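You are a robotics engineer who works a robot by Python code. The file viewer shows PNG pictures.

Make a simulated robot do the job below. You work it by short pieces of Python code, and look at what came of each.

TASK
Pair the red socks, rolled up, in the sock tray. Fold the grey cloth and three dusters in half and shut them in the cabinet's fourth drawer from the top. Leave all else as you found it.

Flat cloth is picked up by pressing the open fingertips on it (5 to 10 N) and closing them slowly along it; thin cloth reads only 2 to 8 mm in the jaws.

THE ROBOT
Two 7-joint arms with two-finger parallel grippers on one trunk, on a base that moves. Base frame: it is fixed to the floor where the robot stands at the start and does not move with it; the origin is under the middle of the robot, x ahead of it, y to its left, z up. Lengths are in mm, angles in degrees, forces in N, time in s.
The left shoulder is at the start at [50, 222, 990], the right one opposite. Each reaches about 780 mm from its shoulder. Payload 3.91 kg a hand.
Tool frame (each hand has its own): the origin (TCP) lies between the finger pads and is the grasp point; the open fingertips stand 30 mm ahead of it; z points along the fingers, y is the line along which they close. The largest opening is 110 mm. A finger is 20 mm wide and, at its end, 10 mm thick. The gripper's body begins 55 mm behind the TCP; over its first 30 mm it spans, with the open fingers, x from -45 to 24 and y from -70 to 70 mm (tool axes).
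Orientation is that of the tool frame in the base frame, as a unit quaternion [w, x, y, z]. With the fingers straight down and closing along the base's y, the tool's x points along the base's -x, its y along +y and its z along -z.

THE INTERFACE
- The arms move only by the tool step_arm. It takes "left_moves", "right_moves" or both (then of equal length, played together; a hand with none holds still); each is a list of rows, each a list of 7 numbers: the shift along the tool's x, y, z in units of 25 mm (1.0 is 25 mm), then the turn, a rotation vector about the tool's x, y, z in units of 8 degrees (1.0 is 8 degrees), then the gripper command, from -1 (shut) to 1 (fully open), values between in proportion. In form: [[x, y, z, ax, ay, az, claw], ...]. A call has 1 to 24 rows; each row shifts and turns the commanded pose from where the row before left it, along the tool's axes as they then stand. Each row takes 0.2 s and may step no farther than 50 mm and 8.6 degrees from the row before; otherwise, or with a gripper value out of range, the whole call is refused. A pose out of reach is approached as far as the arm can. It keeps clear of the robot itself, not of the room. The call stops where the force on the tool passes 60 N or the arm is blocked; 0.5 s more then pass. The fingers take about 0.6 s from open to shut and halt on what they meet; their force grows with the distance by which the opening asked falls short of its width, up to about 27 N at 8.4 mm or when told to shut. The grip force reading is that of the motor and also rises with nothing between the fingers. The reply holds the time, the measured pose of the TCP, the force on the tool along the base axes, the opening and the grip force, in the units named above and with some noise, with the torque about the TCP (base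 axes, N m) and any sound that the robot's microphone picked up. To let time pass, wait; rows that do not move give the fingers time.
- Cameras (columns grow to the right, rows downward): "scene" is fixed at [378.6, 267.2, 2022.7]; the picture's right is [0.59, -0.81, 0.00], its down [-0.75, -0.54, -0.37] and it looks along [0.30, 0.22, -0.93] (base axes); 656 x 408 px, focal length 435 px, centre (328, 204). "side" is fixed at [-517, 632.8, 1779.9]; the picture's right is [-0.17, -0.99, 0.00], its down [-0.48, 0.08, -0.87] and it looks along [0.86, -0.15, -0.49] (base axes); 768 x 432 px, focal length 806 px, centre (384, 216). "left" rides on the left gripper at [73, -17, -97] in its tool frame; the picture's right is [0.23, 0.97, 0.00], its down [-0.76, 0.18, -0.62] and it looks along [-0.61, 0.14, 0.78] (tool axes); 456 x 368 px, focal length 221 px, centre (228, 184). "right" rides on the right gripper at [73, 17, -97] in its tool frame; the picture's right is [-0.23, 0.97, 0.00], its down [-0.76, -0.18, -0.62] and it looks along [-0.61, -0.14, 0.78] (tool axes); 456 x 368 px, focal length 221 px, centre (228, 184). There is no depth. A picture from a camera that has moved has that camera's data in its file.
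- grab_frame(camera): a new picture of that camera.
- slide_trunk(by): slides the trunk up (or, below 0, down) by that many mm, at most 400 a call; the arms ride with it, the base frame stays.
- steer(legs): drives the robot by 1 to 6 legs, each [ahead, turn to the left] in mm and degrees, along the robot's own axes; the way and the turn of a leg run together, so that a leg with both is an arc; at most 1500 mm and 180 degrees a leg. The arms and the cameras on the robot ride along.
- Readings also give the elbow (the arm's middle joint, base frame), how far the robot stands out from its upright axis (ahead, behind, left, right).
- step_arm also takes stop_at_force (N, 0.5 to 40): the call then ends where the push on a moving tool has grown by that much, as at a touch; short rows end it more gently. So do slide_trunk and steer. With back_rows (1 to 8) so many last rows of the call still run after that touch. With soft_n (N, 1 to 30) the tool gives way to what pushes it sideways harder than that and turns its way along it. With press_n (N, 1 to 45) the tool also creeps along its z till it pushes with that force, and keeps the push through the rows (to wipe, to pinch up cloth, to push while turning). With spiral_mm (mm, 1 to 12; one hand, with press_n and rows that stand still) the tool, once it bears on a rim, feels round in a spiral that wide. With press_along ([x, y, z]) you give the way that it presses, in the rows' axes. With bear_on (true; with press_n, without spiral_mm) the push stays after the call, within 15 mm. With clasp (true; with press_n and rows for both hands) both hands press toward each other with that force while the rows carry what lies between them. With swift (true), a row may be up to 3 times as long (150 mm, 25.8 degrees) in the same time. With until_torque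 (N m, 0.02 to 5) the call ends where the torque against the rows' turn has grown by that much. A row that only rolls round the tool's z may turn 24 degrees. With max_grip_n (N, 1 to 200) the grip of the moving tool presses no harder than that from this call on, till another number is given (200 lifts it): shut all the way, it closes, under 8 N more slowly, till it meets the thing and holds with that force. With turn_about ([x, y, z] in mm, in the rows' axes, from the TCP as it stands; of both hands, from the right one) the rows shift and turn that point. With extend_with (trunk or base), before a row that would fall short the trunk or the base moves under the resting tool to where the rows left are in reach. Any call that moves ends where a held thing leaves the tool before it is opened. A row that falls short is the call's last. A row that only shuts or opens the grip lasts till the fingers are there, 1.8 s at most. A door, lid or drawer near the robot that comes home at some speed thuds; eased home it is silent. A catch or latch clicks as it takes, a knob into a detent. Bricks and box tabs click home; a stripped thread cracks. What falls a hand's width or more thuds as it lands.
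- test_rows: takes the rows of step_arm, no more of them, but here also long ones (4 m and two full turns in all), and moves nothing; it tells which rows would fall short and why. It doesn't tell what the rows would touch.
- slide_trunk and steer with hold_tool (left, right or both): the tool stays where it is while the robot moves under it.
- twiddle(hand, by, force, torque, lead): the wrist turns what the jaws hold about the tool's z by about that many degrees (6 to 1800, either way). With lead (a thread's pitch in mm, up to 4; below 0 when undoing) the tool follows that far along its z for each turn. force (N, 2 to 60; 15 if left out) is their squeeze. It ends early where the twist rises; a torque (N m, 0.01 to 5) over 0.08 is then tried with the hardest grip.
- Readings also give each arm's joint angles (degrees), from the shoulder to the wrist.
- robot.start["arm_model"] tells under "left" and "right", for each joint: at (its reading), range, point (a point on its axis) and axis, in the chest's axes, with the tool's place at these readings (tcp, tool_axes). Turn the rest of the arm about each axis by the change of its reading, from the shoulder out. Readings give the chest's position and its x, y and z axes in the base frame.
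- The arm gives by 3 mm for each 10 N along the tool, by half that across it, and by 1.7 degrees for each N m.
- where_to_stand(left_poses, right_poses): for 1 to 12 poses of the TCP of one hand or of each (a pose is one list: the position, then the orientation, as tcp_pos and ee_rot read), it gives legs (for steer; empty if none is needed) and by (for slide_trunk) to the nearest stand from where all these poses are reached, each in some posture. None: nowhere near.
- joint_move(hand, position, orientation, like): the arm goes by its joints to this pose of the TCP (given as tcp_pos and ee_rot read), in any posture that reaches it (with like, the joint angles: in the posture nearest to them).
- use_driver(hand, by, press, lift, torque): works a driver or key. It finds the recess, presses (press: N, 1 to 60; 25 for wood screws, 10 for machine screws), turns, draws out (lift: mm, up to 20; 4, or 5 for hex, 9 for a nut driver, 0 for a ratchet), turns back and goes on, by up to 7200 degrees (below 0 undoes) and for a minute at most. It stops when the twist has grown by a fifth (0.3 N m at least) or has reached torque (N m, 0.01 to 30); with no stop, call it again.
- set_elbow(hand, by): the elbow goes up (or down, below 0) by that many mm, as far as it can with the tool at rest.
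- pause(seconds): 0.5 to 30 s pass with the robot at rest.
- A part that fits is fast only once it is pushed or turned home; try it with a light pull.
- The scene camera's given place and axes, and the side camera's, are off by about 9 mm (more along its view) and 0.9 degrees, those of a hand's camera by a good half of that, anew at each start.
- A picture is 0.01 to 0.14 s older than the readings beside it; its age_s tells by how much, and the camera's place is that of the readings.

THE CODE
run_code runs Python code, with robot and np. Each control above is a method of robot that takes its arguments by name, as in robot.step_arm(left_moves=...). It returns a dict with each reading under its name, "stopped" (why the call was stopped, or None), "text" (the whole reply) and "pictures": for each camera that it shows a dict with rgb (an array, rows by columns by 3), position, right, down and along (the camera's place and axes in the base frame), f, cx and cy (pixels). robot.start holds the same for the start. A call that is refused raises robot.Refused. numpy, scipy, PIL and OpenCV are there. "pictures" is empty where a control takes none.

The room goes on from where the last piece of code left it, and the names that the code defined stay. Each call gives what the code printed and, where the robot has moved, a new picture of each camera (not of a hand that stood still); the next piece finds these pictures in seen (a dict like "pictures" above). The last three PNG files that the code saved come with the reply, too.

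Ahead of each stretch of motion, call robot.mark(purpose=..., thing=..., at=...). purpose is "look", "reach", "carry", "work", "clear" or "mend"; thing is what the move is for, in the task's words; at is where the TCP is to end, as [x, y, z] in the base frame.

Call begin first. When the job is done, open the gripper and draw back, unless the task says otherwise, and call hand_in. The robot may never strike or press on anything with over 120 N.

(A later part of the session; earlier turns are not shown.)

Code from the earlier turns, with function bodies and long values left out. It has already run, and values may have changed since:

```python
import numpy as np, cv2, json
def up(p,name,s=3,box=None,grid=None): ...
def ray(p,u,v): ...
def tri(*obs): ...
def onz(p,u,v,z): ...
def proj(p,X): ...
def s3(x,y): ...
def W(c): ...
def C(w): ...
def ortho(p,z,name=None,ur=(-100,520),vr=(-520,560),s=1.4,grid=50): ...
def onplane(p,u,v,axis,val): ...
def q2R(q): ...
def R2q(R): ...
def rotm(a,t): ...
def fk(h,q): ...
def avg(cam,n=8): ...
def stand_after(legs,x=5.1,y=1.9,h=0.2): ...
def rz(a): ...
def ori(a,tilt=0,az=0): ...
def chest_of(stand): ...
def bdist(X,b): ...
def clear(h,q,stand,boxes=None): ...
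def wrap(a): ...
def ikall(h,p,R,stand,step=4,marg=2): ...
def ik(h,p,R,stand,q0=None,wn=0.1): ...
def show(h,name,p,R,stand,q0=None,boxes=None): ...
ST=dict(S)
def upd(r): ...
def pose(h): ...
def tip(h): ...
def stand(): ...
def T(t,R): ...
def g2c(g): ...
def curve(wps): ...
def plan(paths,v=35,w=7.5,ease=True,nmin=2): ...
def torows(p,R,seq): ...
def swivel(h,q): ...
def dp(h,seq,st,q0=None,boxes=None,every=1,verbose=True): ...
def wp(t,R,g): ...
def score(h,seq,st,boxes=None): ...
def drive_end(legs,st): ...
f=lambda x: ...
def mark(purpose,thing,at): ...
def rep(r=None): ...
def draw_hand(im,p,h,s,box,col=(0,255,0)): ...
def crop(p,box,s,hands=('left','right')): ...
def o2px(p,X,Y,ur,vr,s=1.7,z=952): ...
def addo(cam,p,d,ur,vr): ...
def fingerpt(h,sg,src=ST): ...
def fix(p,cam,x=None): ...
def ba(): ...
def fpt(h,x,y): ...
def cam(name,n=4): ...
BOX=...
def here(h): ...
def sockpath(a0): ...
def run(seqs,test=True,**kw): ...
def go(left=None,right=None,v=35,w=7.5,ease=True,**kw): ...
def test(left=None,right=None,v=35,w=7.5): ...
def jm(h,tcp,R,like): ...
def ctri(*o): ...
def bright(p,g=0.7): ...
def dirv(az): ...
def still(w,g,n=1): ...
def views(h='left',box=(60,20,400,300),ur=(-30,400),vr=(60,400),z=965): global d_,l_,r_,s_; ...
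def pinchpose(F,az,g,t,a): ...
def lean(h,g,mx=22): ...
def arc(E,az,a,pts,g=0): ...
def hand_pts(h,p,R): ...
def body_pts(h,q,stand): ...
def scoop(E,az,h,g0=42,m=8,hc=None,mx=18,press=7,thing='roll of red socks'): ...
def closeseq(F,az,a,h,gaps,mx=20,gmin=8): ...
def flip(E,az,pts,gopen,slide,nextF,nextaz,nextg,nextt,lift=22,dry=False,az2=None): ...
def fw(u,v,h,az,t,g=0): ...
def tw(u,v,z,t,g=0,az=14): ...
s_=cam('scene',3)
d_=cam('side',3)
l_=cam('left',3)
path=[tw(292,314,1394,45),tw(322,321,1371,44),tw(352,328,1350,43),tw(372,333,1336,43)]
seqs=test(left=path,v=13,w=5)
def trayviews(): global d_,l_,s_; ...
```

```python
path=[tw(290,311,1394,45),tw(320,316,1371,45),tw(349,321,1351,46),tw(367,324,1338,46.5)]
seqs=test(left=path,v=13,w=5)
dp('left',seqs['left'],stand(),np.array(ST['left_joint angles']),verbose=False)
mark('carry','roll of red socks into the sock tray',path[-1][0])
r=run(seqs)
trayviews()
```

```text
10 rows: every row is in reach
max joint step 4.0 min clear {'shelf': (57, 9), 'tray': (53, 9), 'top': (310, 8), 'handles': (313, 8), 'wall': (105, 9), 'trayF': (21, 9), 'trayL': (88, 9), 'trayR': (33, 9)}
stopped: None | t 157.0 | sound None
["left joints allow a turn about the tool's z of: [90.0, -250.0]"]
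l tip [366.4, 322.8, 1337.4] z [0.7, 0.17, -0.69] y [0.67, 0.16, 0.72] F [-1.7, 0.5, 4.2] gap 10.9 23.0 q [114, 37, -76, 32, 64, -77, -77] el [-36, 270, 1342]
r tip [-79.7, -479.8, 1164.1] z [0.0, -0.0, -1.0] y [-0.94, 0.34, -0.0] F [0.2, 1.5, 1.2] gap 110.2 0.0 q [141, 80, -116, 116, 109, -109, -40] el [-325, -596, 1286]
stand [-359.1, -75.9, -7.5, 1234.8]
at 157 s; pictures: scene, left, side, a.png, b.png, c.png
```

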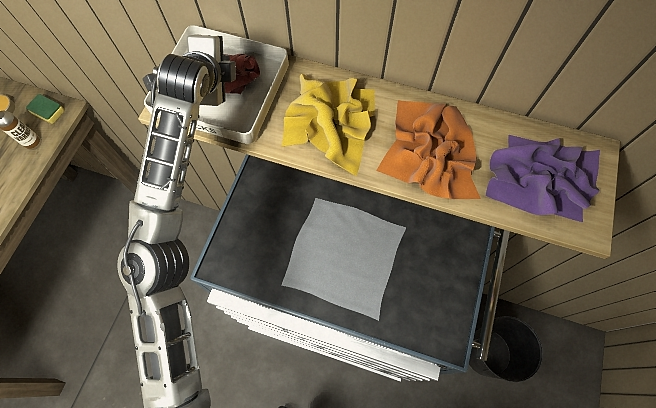

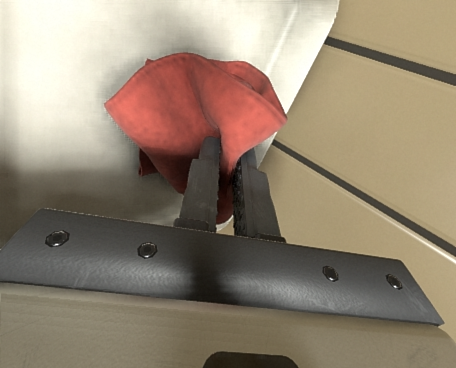

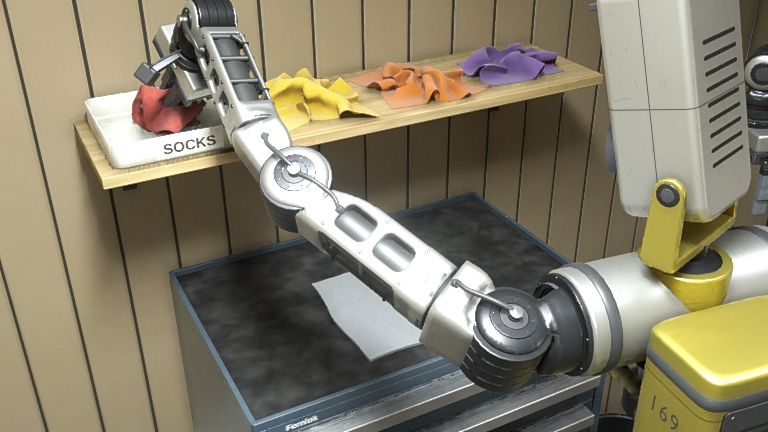

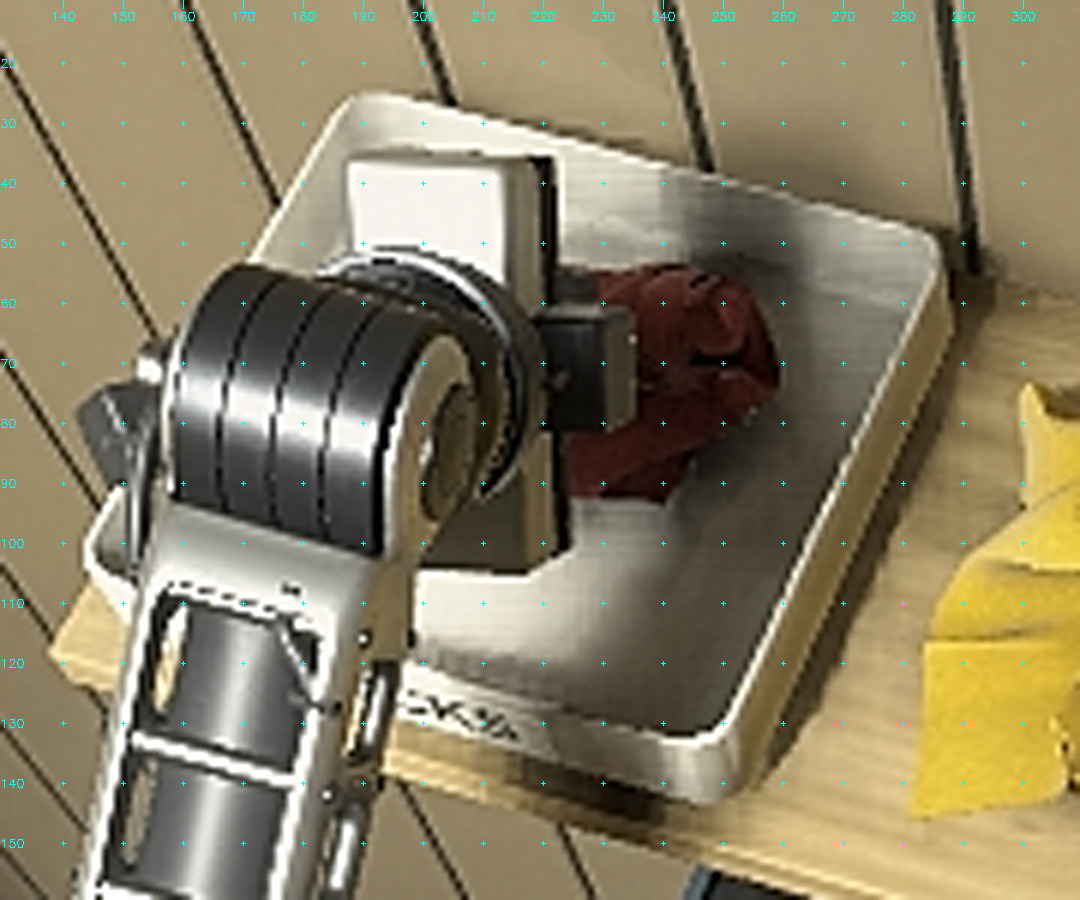

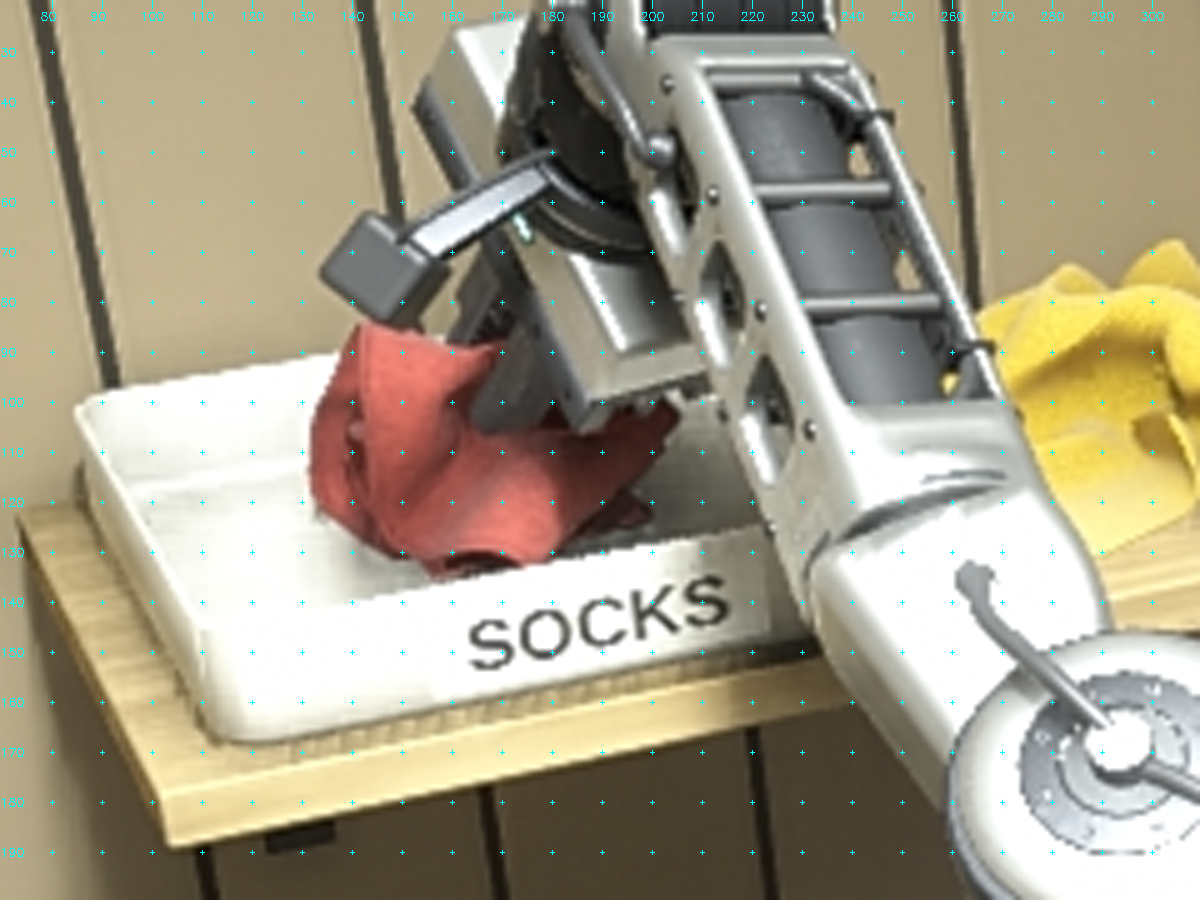

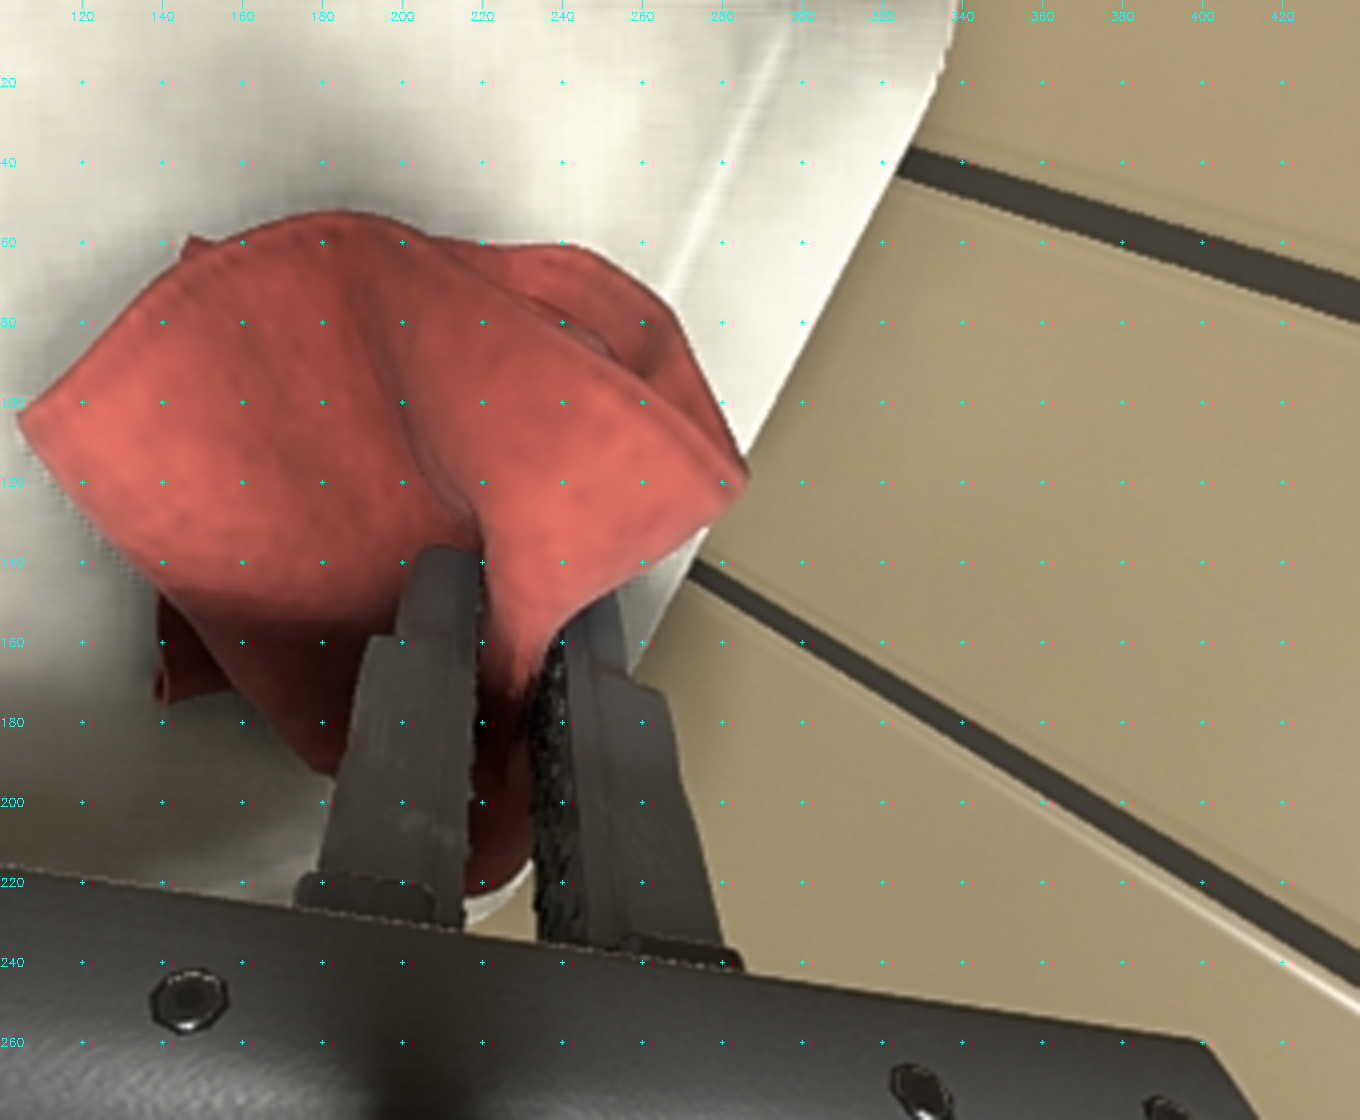

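```python
path=[tw(346,318,1333,47),tw(326,313,1329,53)]
seqs=test(left=path,v=10,w=4)
dp('left',seqs['left'],stand(),np.array(ST['left_joint angles']),verbose=False)
mark('work','roll the red socks in the sock tray',path[-1][0])
r=run(seqs)
trayviews()
```

```text
6 rows: every row is in reach
max joint step 8.0 min clear {'shelf': (36, 5), 'tray': (33, 5), 'top': (281, 5), 'handles': (292, 5), 'wall': (111, 0), 'trayF': (4, 4), 'trayL': (88, 0), 'trayR': (18, 4)}
stopped: None | t 158.8 | sound None
["left joints allow a turn about the tool's z of: [110.0, -240.0]"]
l tip [325.3, 313.3, 1329.5] z [0.77, 0.2, -0.6] y [0.59, 0.15, 0.8] F [-0.9, 0.4, 3.7] gap 10.9 23.9 q [110, 54, -75, 68, 60, -78, -60] el [-76, 343, 1305]
r tip [-79.7, -479.9, 1164.1] z [0.0, -0.0, -1.0] y [-0.94, 0.34, -0.0] F [0.2, 1.6, 1.2] gap 110.2 0.0 q [141, 80, -116, 116, 109, -109, -40] el [-325, -596, 1286]
stand [-359.0, -76.0, -7.5, 1234.8]
at 159 s; pictures: scene, left, side, a.png, b.png, c.png
```

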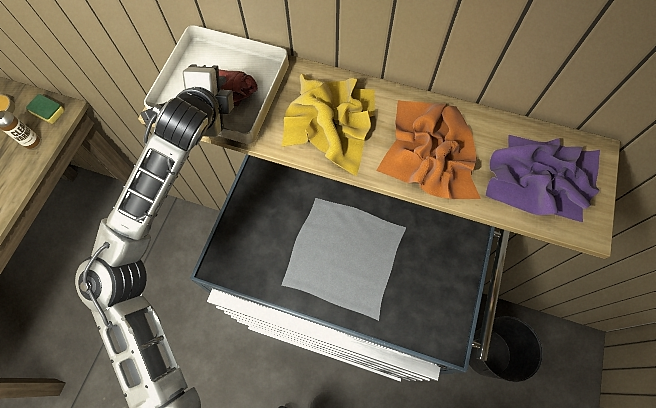

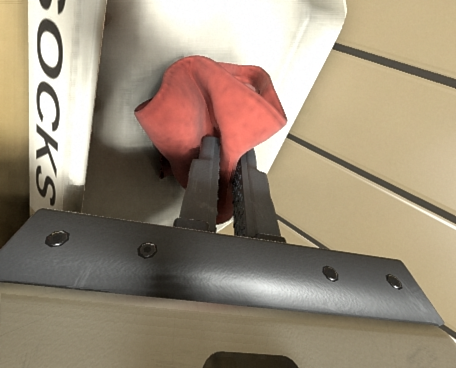

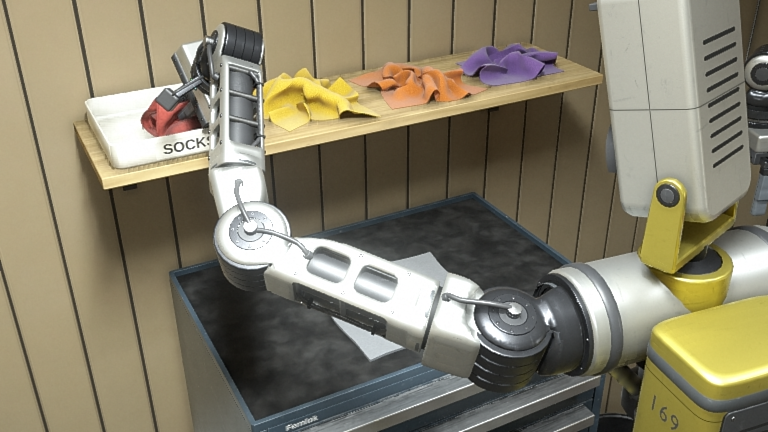

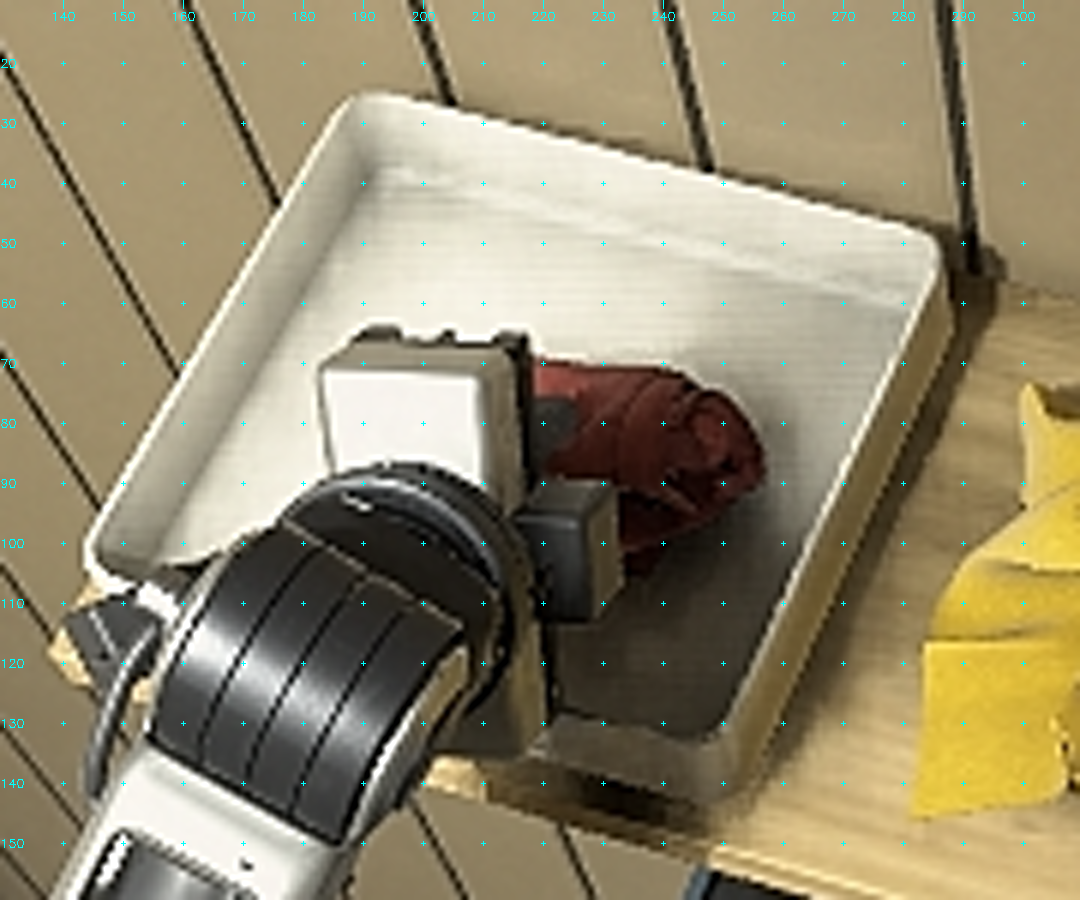

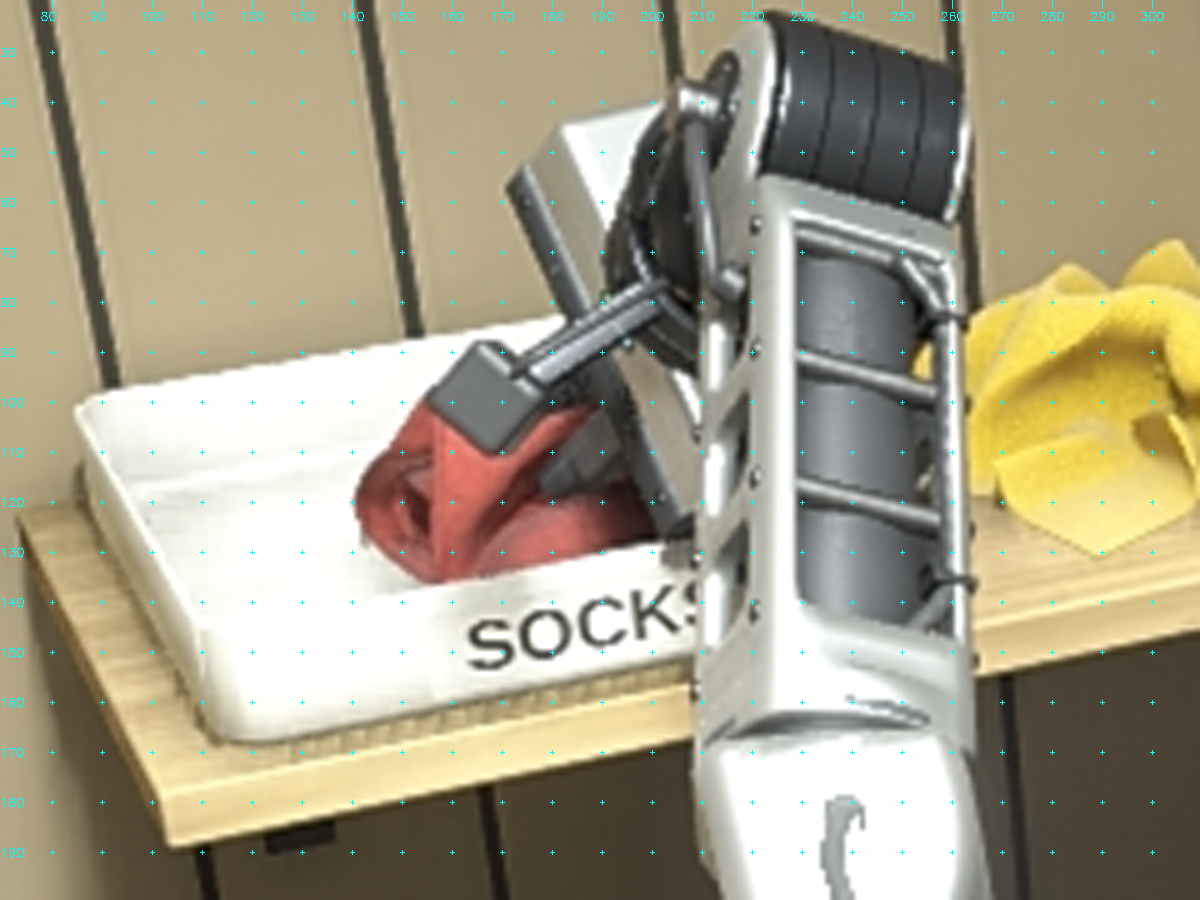

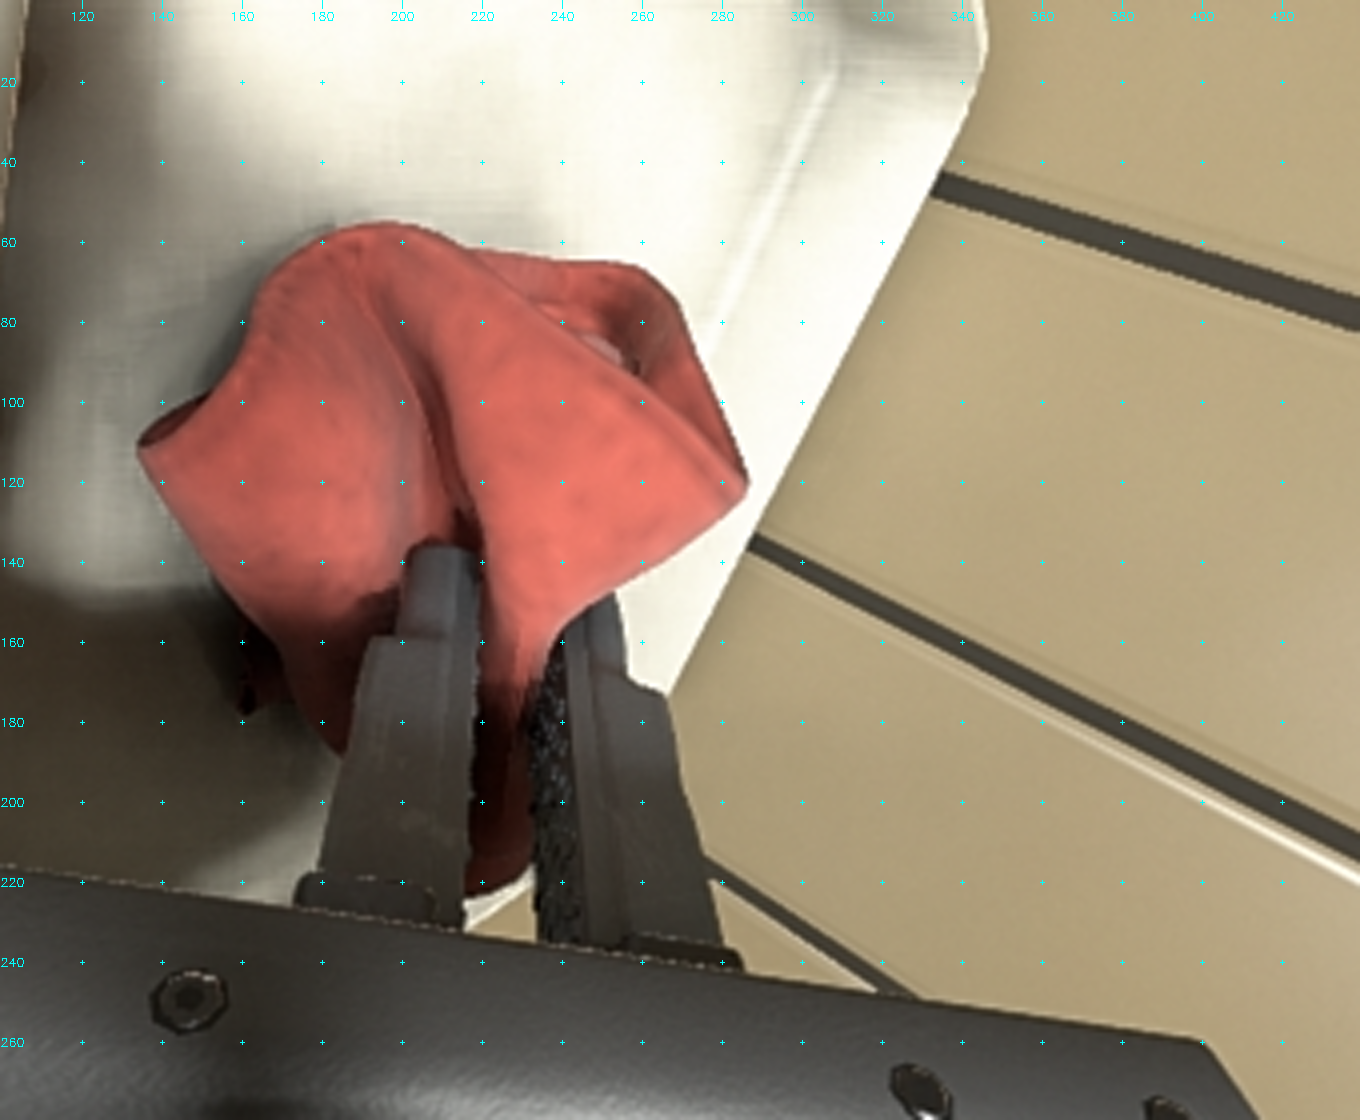

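```python
p0=here('left');t0=tip('left')
d=np.array([-np.cos(np.radians(14)),-np.sin(np.radians(14)),0])
w1=tw(*(t0+d*36+[0,0,17]),54,22);w2=tw(*(t0+d*75+[0,0,52]),52,26);w3=tw(*(t0+d*150+[0,0,85]),48,40)
seq=still(p0,22)+plan({'left':[(p0[0],p0[1],22),w1,w2]},v=12,w=6,ease=False)['left']+plan({'left':[w2,w3]},v=28)['left']
dp('left',seq,stand(),np.array(ST['left_joint angles']),verbose=False)
mark('clear','roll of red socks',w3[0])
r=run({'left':seq})
trayviews()
```

```text
max joint step 5.0 min clear {'shelf': (37, 0), 'tray': (34, 0), 'top': (293, 0), 'handles': (301, 1), 'wall': (158, 0), 'trayF': (8, 0), 'trayL': (91, 0), 'trayR': (19, 0)}
stopped: None | t 162.2 | sound None
["left joints allow a turn about the tool's z of: [120.0, -230.0]"]
l tip [179.8, 276.7, 1415.0] z [0.72, 0.18, -0.67] y [0.65, 0.16, 0.74] F [-1.7, -1.1, 3.8] gap 40.8 0.1 q [125, 58, -70, 86, 69, -107, -53] el [-113, 362, 1339]
r tip [-79.7, -479.9, 1164.1] z [0.0, -0.0, -1.0] y [-0.94, 0.34, -0.0] F [0.3, 1.7, 1.3] gap 110.2 0.0 q [141, 80, -115, 115, 109, -109, -40] el [-325, -596, 1285]
stand [-359.1, -76.0, -7.5, 1234.6]
at 162 s; pictures: scene, left, side, a.png, b.png, c.png
```

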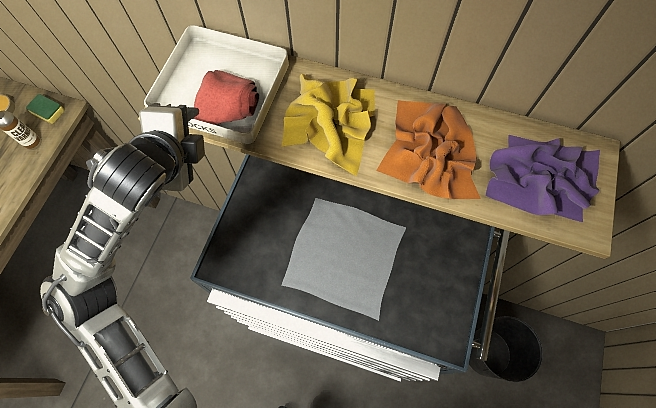

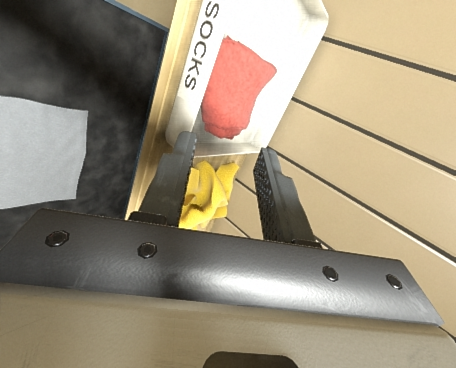

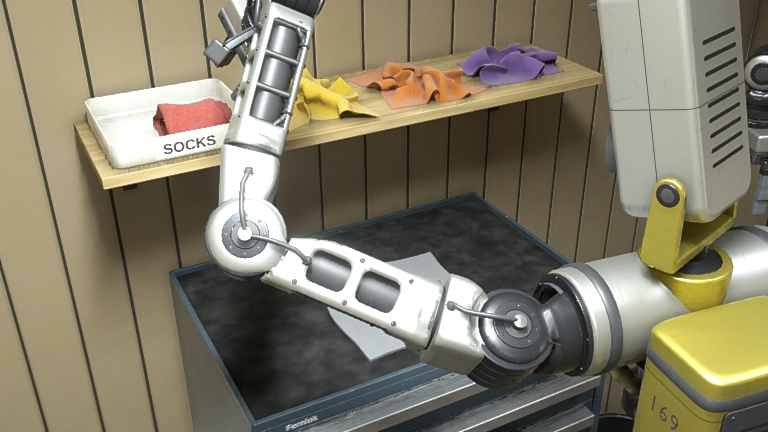

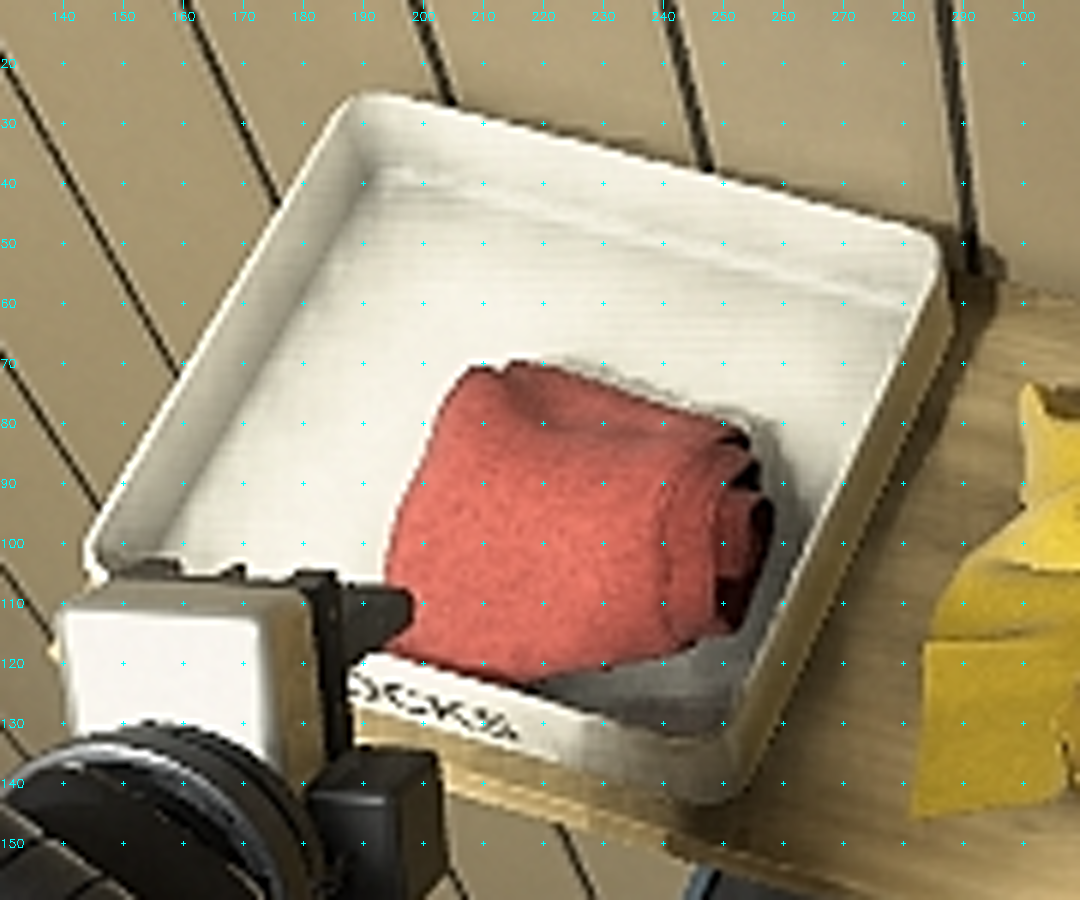

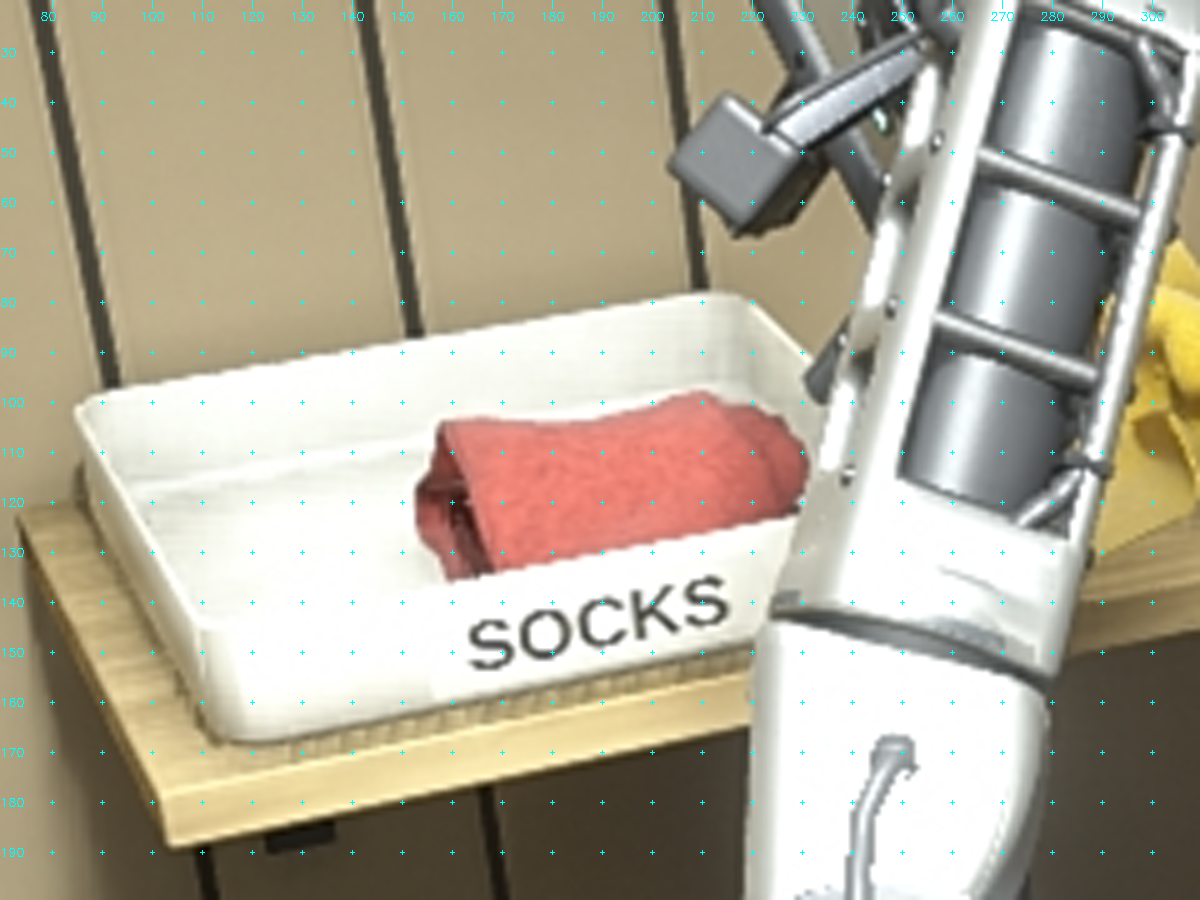

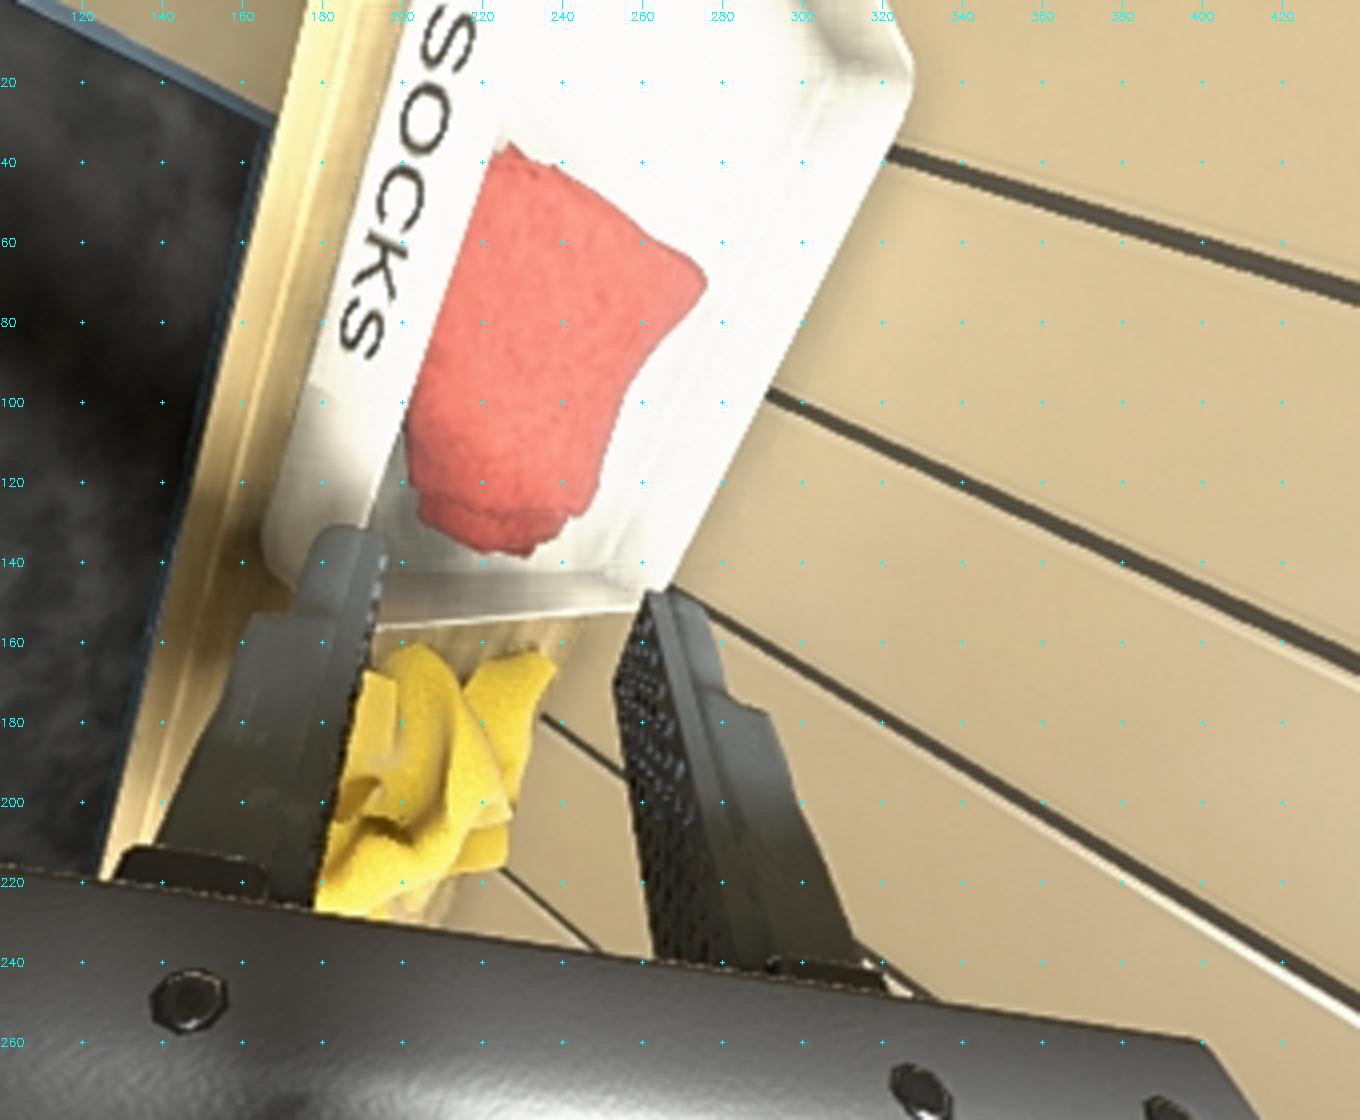

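```python
import inspect
s_=cam('scene',4); d_=cam('side',4)
up(s_,'s',2); up(d_,'d',1.6)
ortho(s_,1289,'o',(180,520),(-520,520),1.5)
print(stand(), tip('left'), tip('right'))
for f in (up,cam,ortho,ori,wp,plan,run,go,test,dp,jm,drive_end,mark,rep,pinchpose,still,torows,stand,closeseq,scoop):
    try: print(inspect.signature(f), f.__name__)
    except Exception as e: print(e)
print(BOX)
```

```text
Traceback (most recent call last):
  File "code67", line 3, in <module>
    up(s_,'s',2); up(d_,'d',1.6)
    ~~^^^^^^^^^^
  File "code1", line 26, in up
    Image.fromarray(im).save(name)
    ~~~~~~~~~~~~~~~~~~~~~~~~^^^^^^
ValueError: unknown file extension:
at 162 s; pictures: none, as the robot has not moved
```

```python
s_=cam('scene',4); d_=cam('side',4)
up(s_,'s.png',2); up(d_,'d.png',1.6)
ortho(s_,1289,'o.png',(180,520),(-520,520),1.5)
print(stand(), tip('left'), tip('right'))
print(BOX)
```

```text
(np.float64(-359.1200240686209), np.float64(-75.98176302872392), np.float64(-7.539556164219107), np.float64(1234.6)) [ 179.79572822  276.68299784 1414.96838433] [ -79.68642626 -479.89368132 1164.10030003]
{'shelf': ([225, -442, 1269], [470, 459, 1288]), 'tray': ([239, 220, 1288], [444, 439, 1292]), 'top': ([-2, -331, 0], [462, 349, 960]), 'handles': ([-42, -285, 300], [0, 300, 938]), 'wall': ([470, -2000, 0], [600, 2000, 2500]), 'trayF': ([238, 220, 1288], [244, 439, 1327]), 'trayL': ([238, 434, 1288], [444, 440, 1327]), 'trayR': ([238, 219, 1288], [444, 225, 1327])}
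at 162 s; pictures: s.png, d.png, o.png
```

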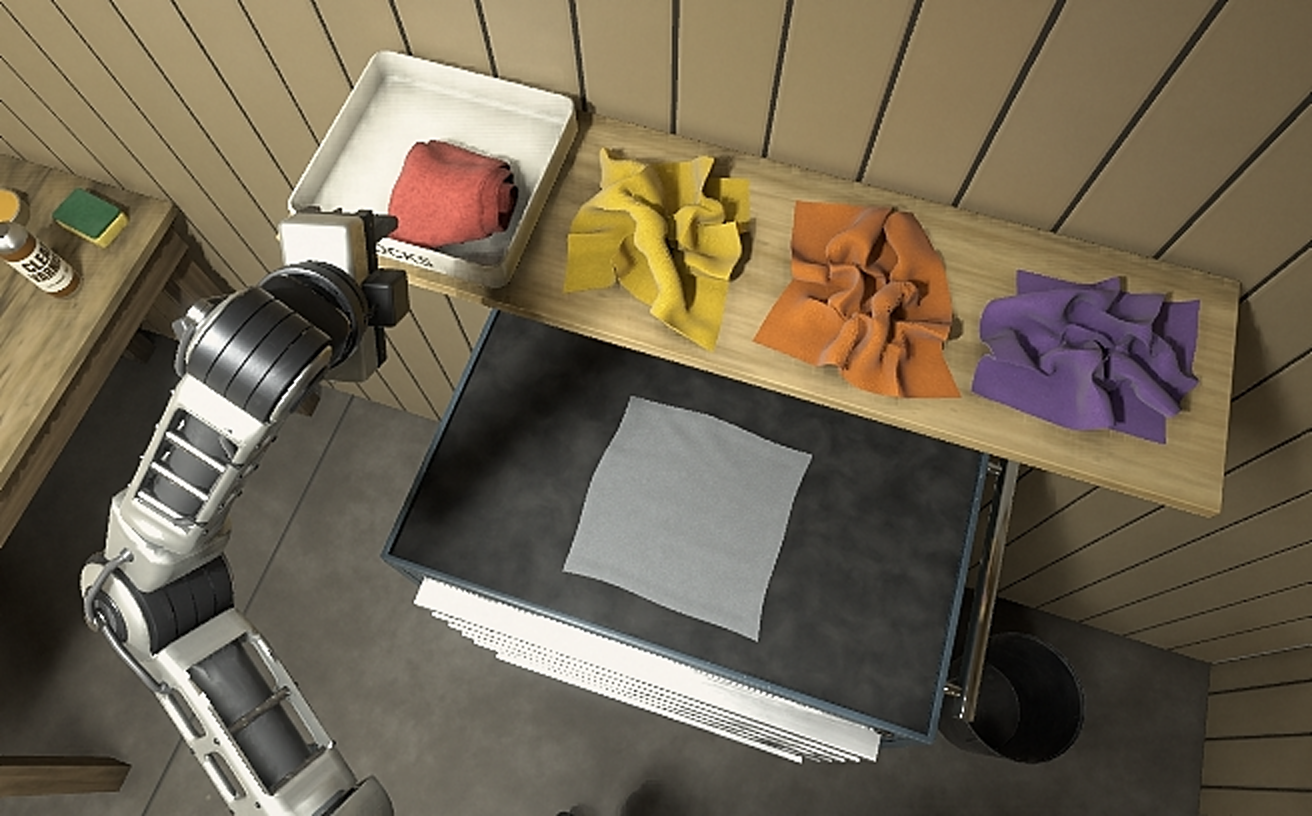

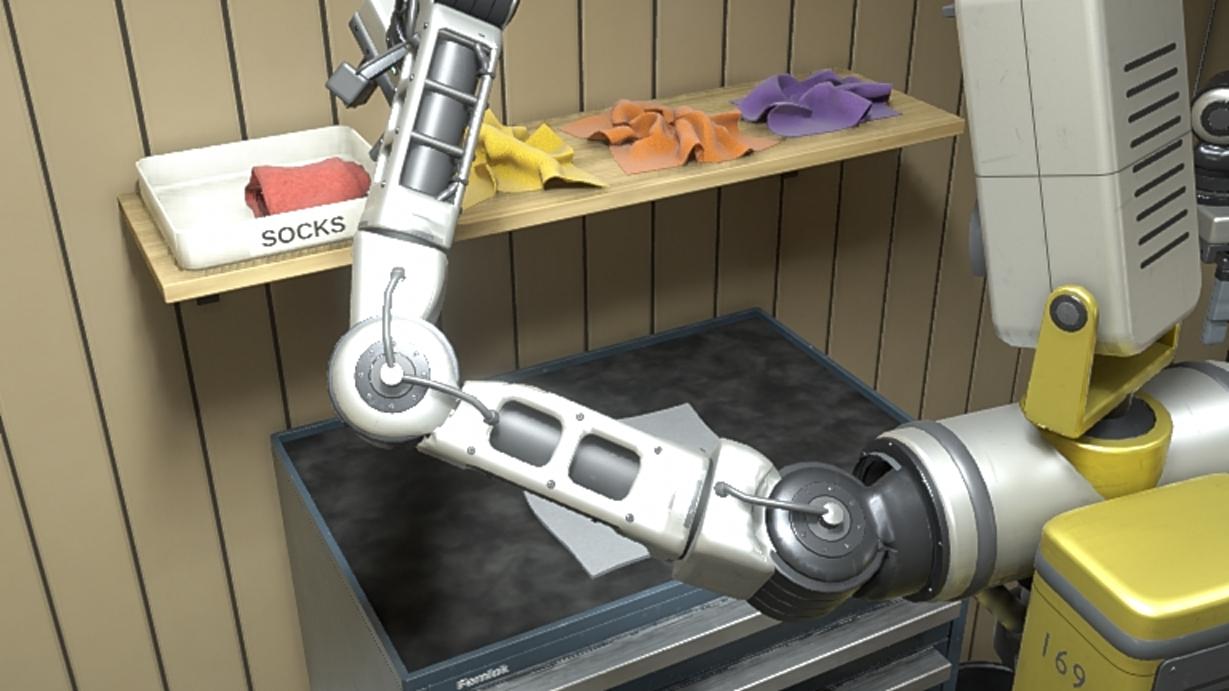

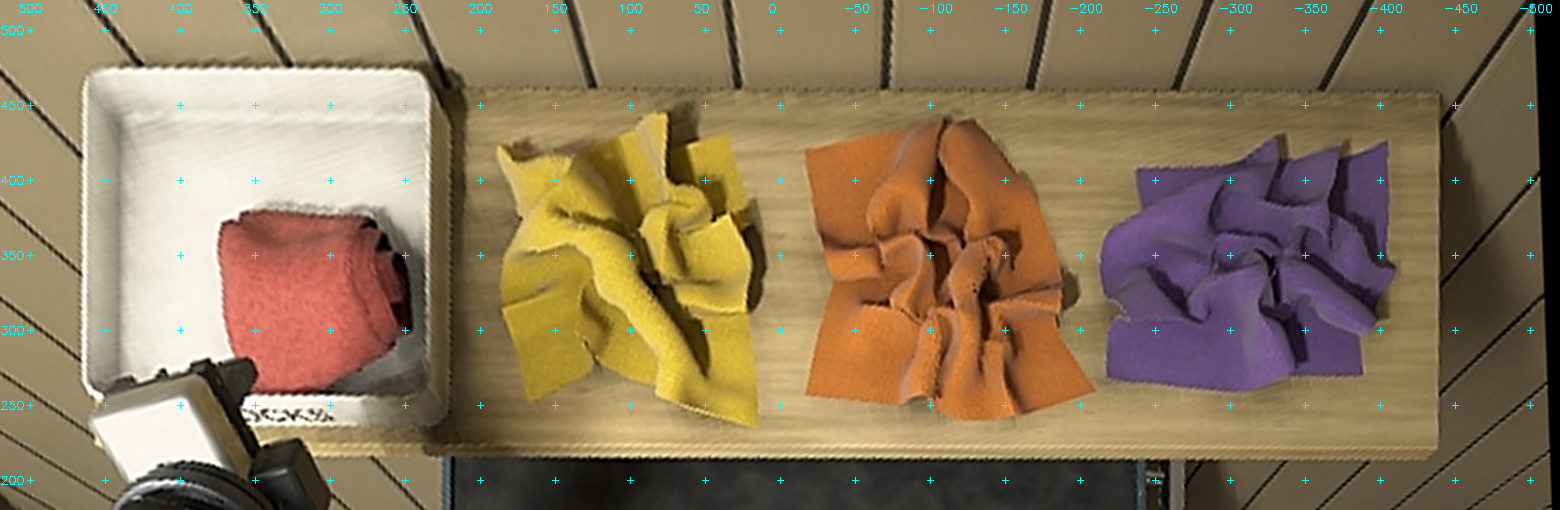

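```python
r_=cam('right',4); l_=cam('left',4)
up(bright(r_) if False else r_,'r.png',3,grid=20)
up(l_,'l.png',2)
rr=robot.grab_frame(camera='right')
print(rr['text'])
print(robot.start['text'])
print(C(r_['position']))
```

```text
taken
t: 0.0
left_tcp_pos: [327.9, 467.0, 1145.8]
left_ee_rot: [0.0, 0.0, 1.0, 0.0]
left_wrist_force: [0.0, 0.0, 0.0]
left_moment: [0.0, 0.0, 0.0]
left_finger_gap: 110.2
left_grasp_force: 0.1
left_joint angles: [0.4, 142.5, 3.2, 68.4, 139.9, -109.2, -11.2]
left_elbow: [68.0, 403.0, 1227.0]
right_tcp_pos: [402.3, 27.7, 1168.5]
right_ee_rot: [0.0, 0.0, 1.0, 0.001]
right_wrist_force: [0.0, 0.0, 0.0]
right_moment: [0.0, 0.0, 0.0]
right_finger_gap: 110.2
right_grasp_force: 0.1
right_joint angles: [143.9, -9.2, -112.2, 37.2, 146.8, -115.2, 48.9]
right_elbow: [227.0, -156.0, 1220.0]
trunk travel left (down, up): [-232.0, 251.0]
robot x, y, heading: [5.1, 1.9, 0.2]
stands out: [450.0, 290.0, 540.0, 290.0]
chest position: [0.0, -0.0, 989.7]
chest axes: [[1.0, 0.0, 0.0], [0.0, 1.0, 0.0], [0.0, 0.0, 1.0]]
[-116.44169157 -536.53346421 1280.28618414]
at 162 s; pictures: r.png, l.png
```

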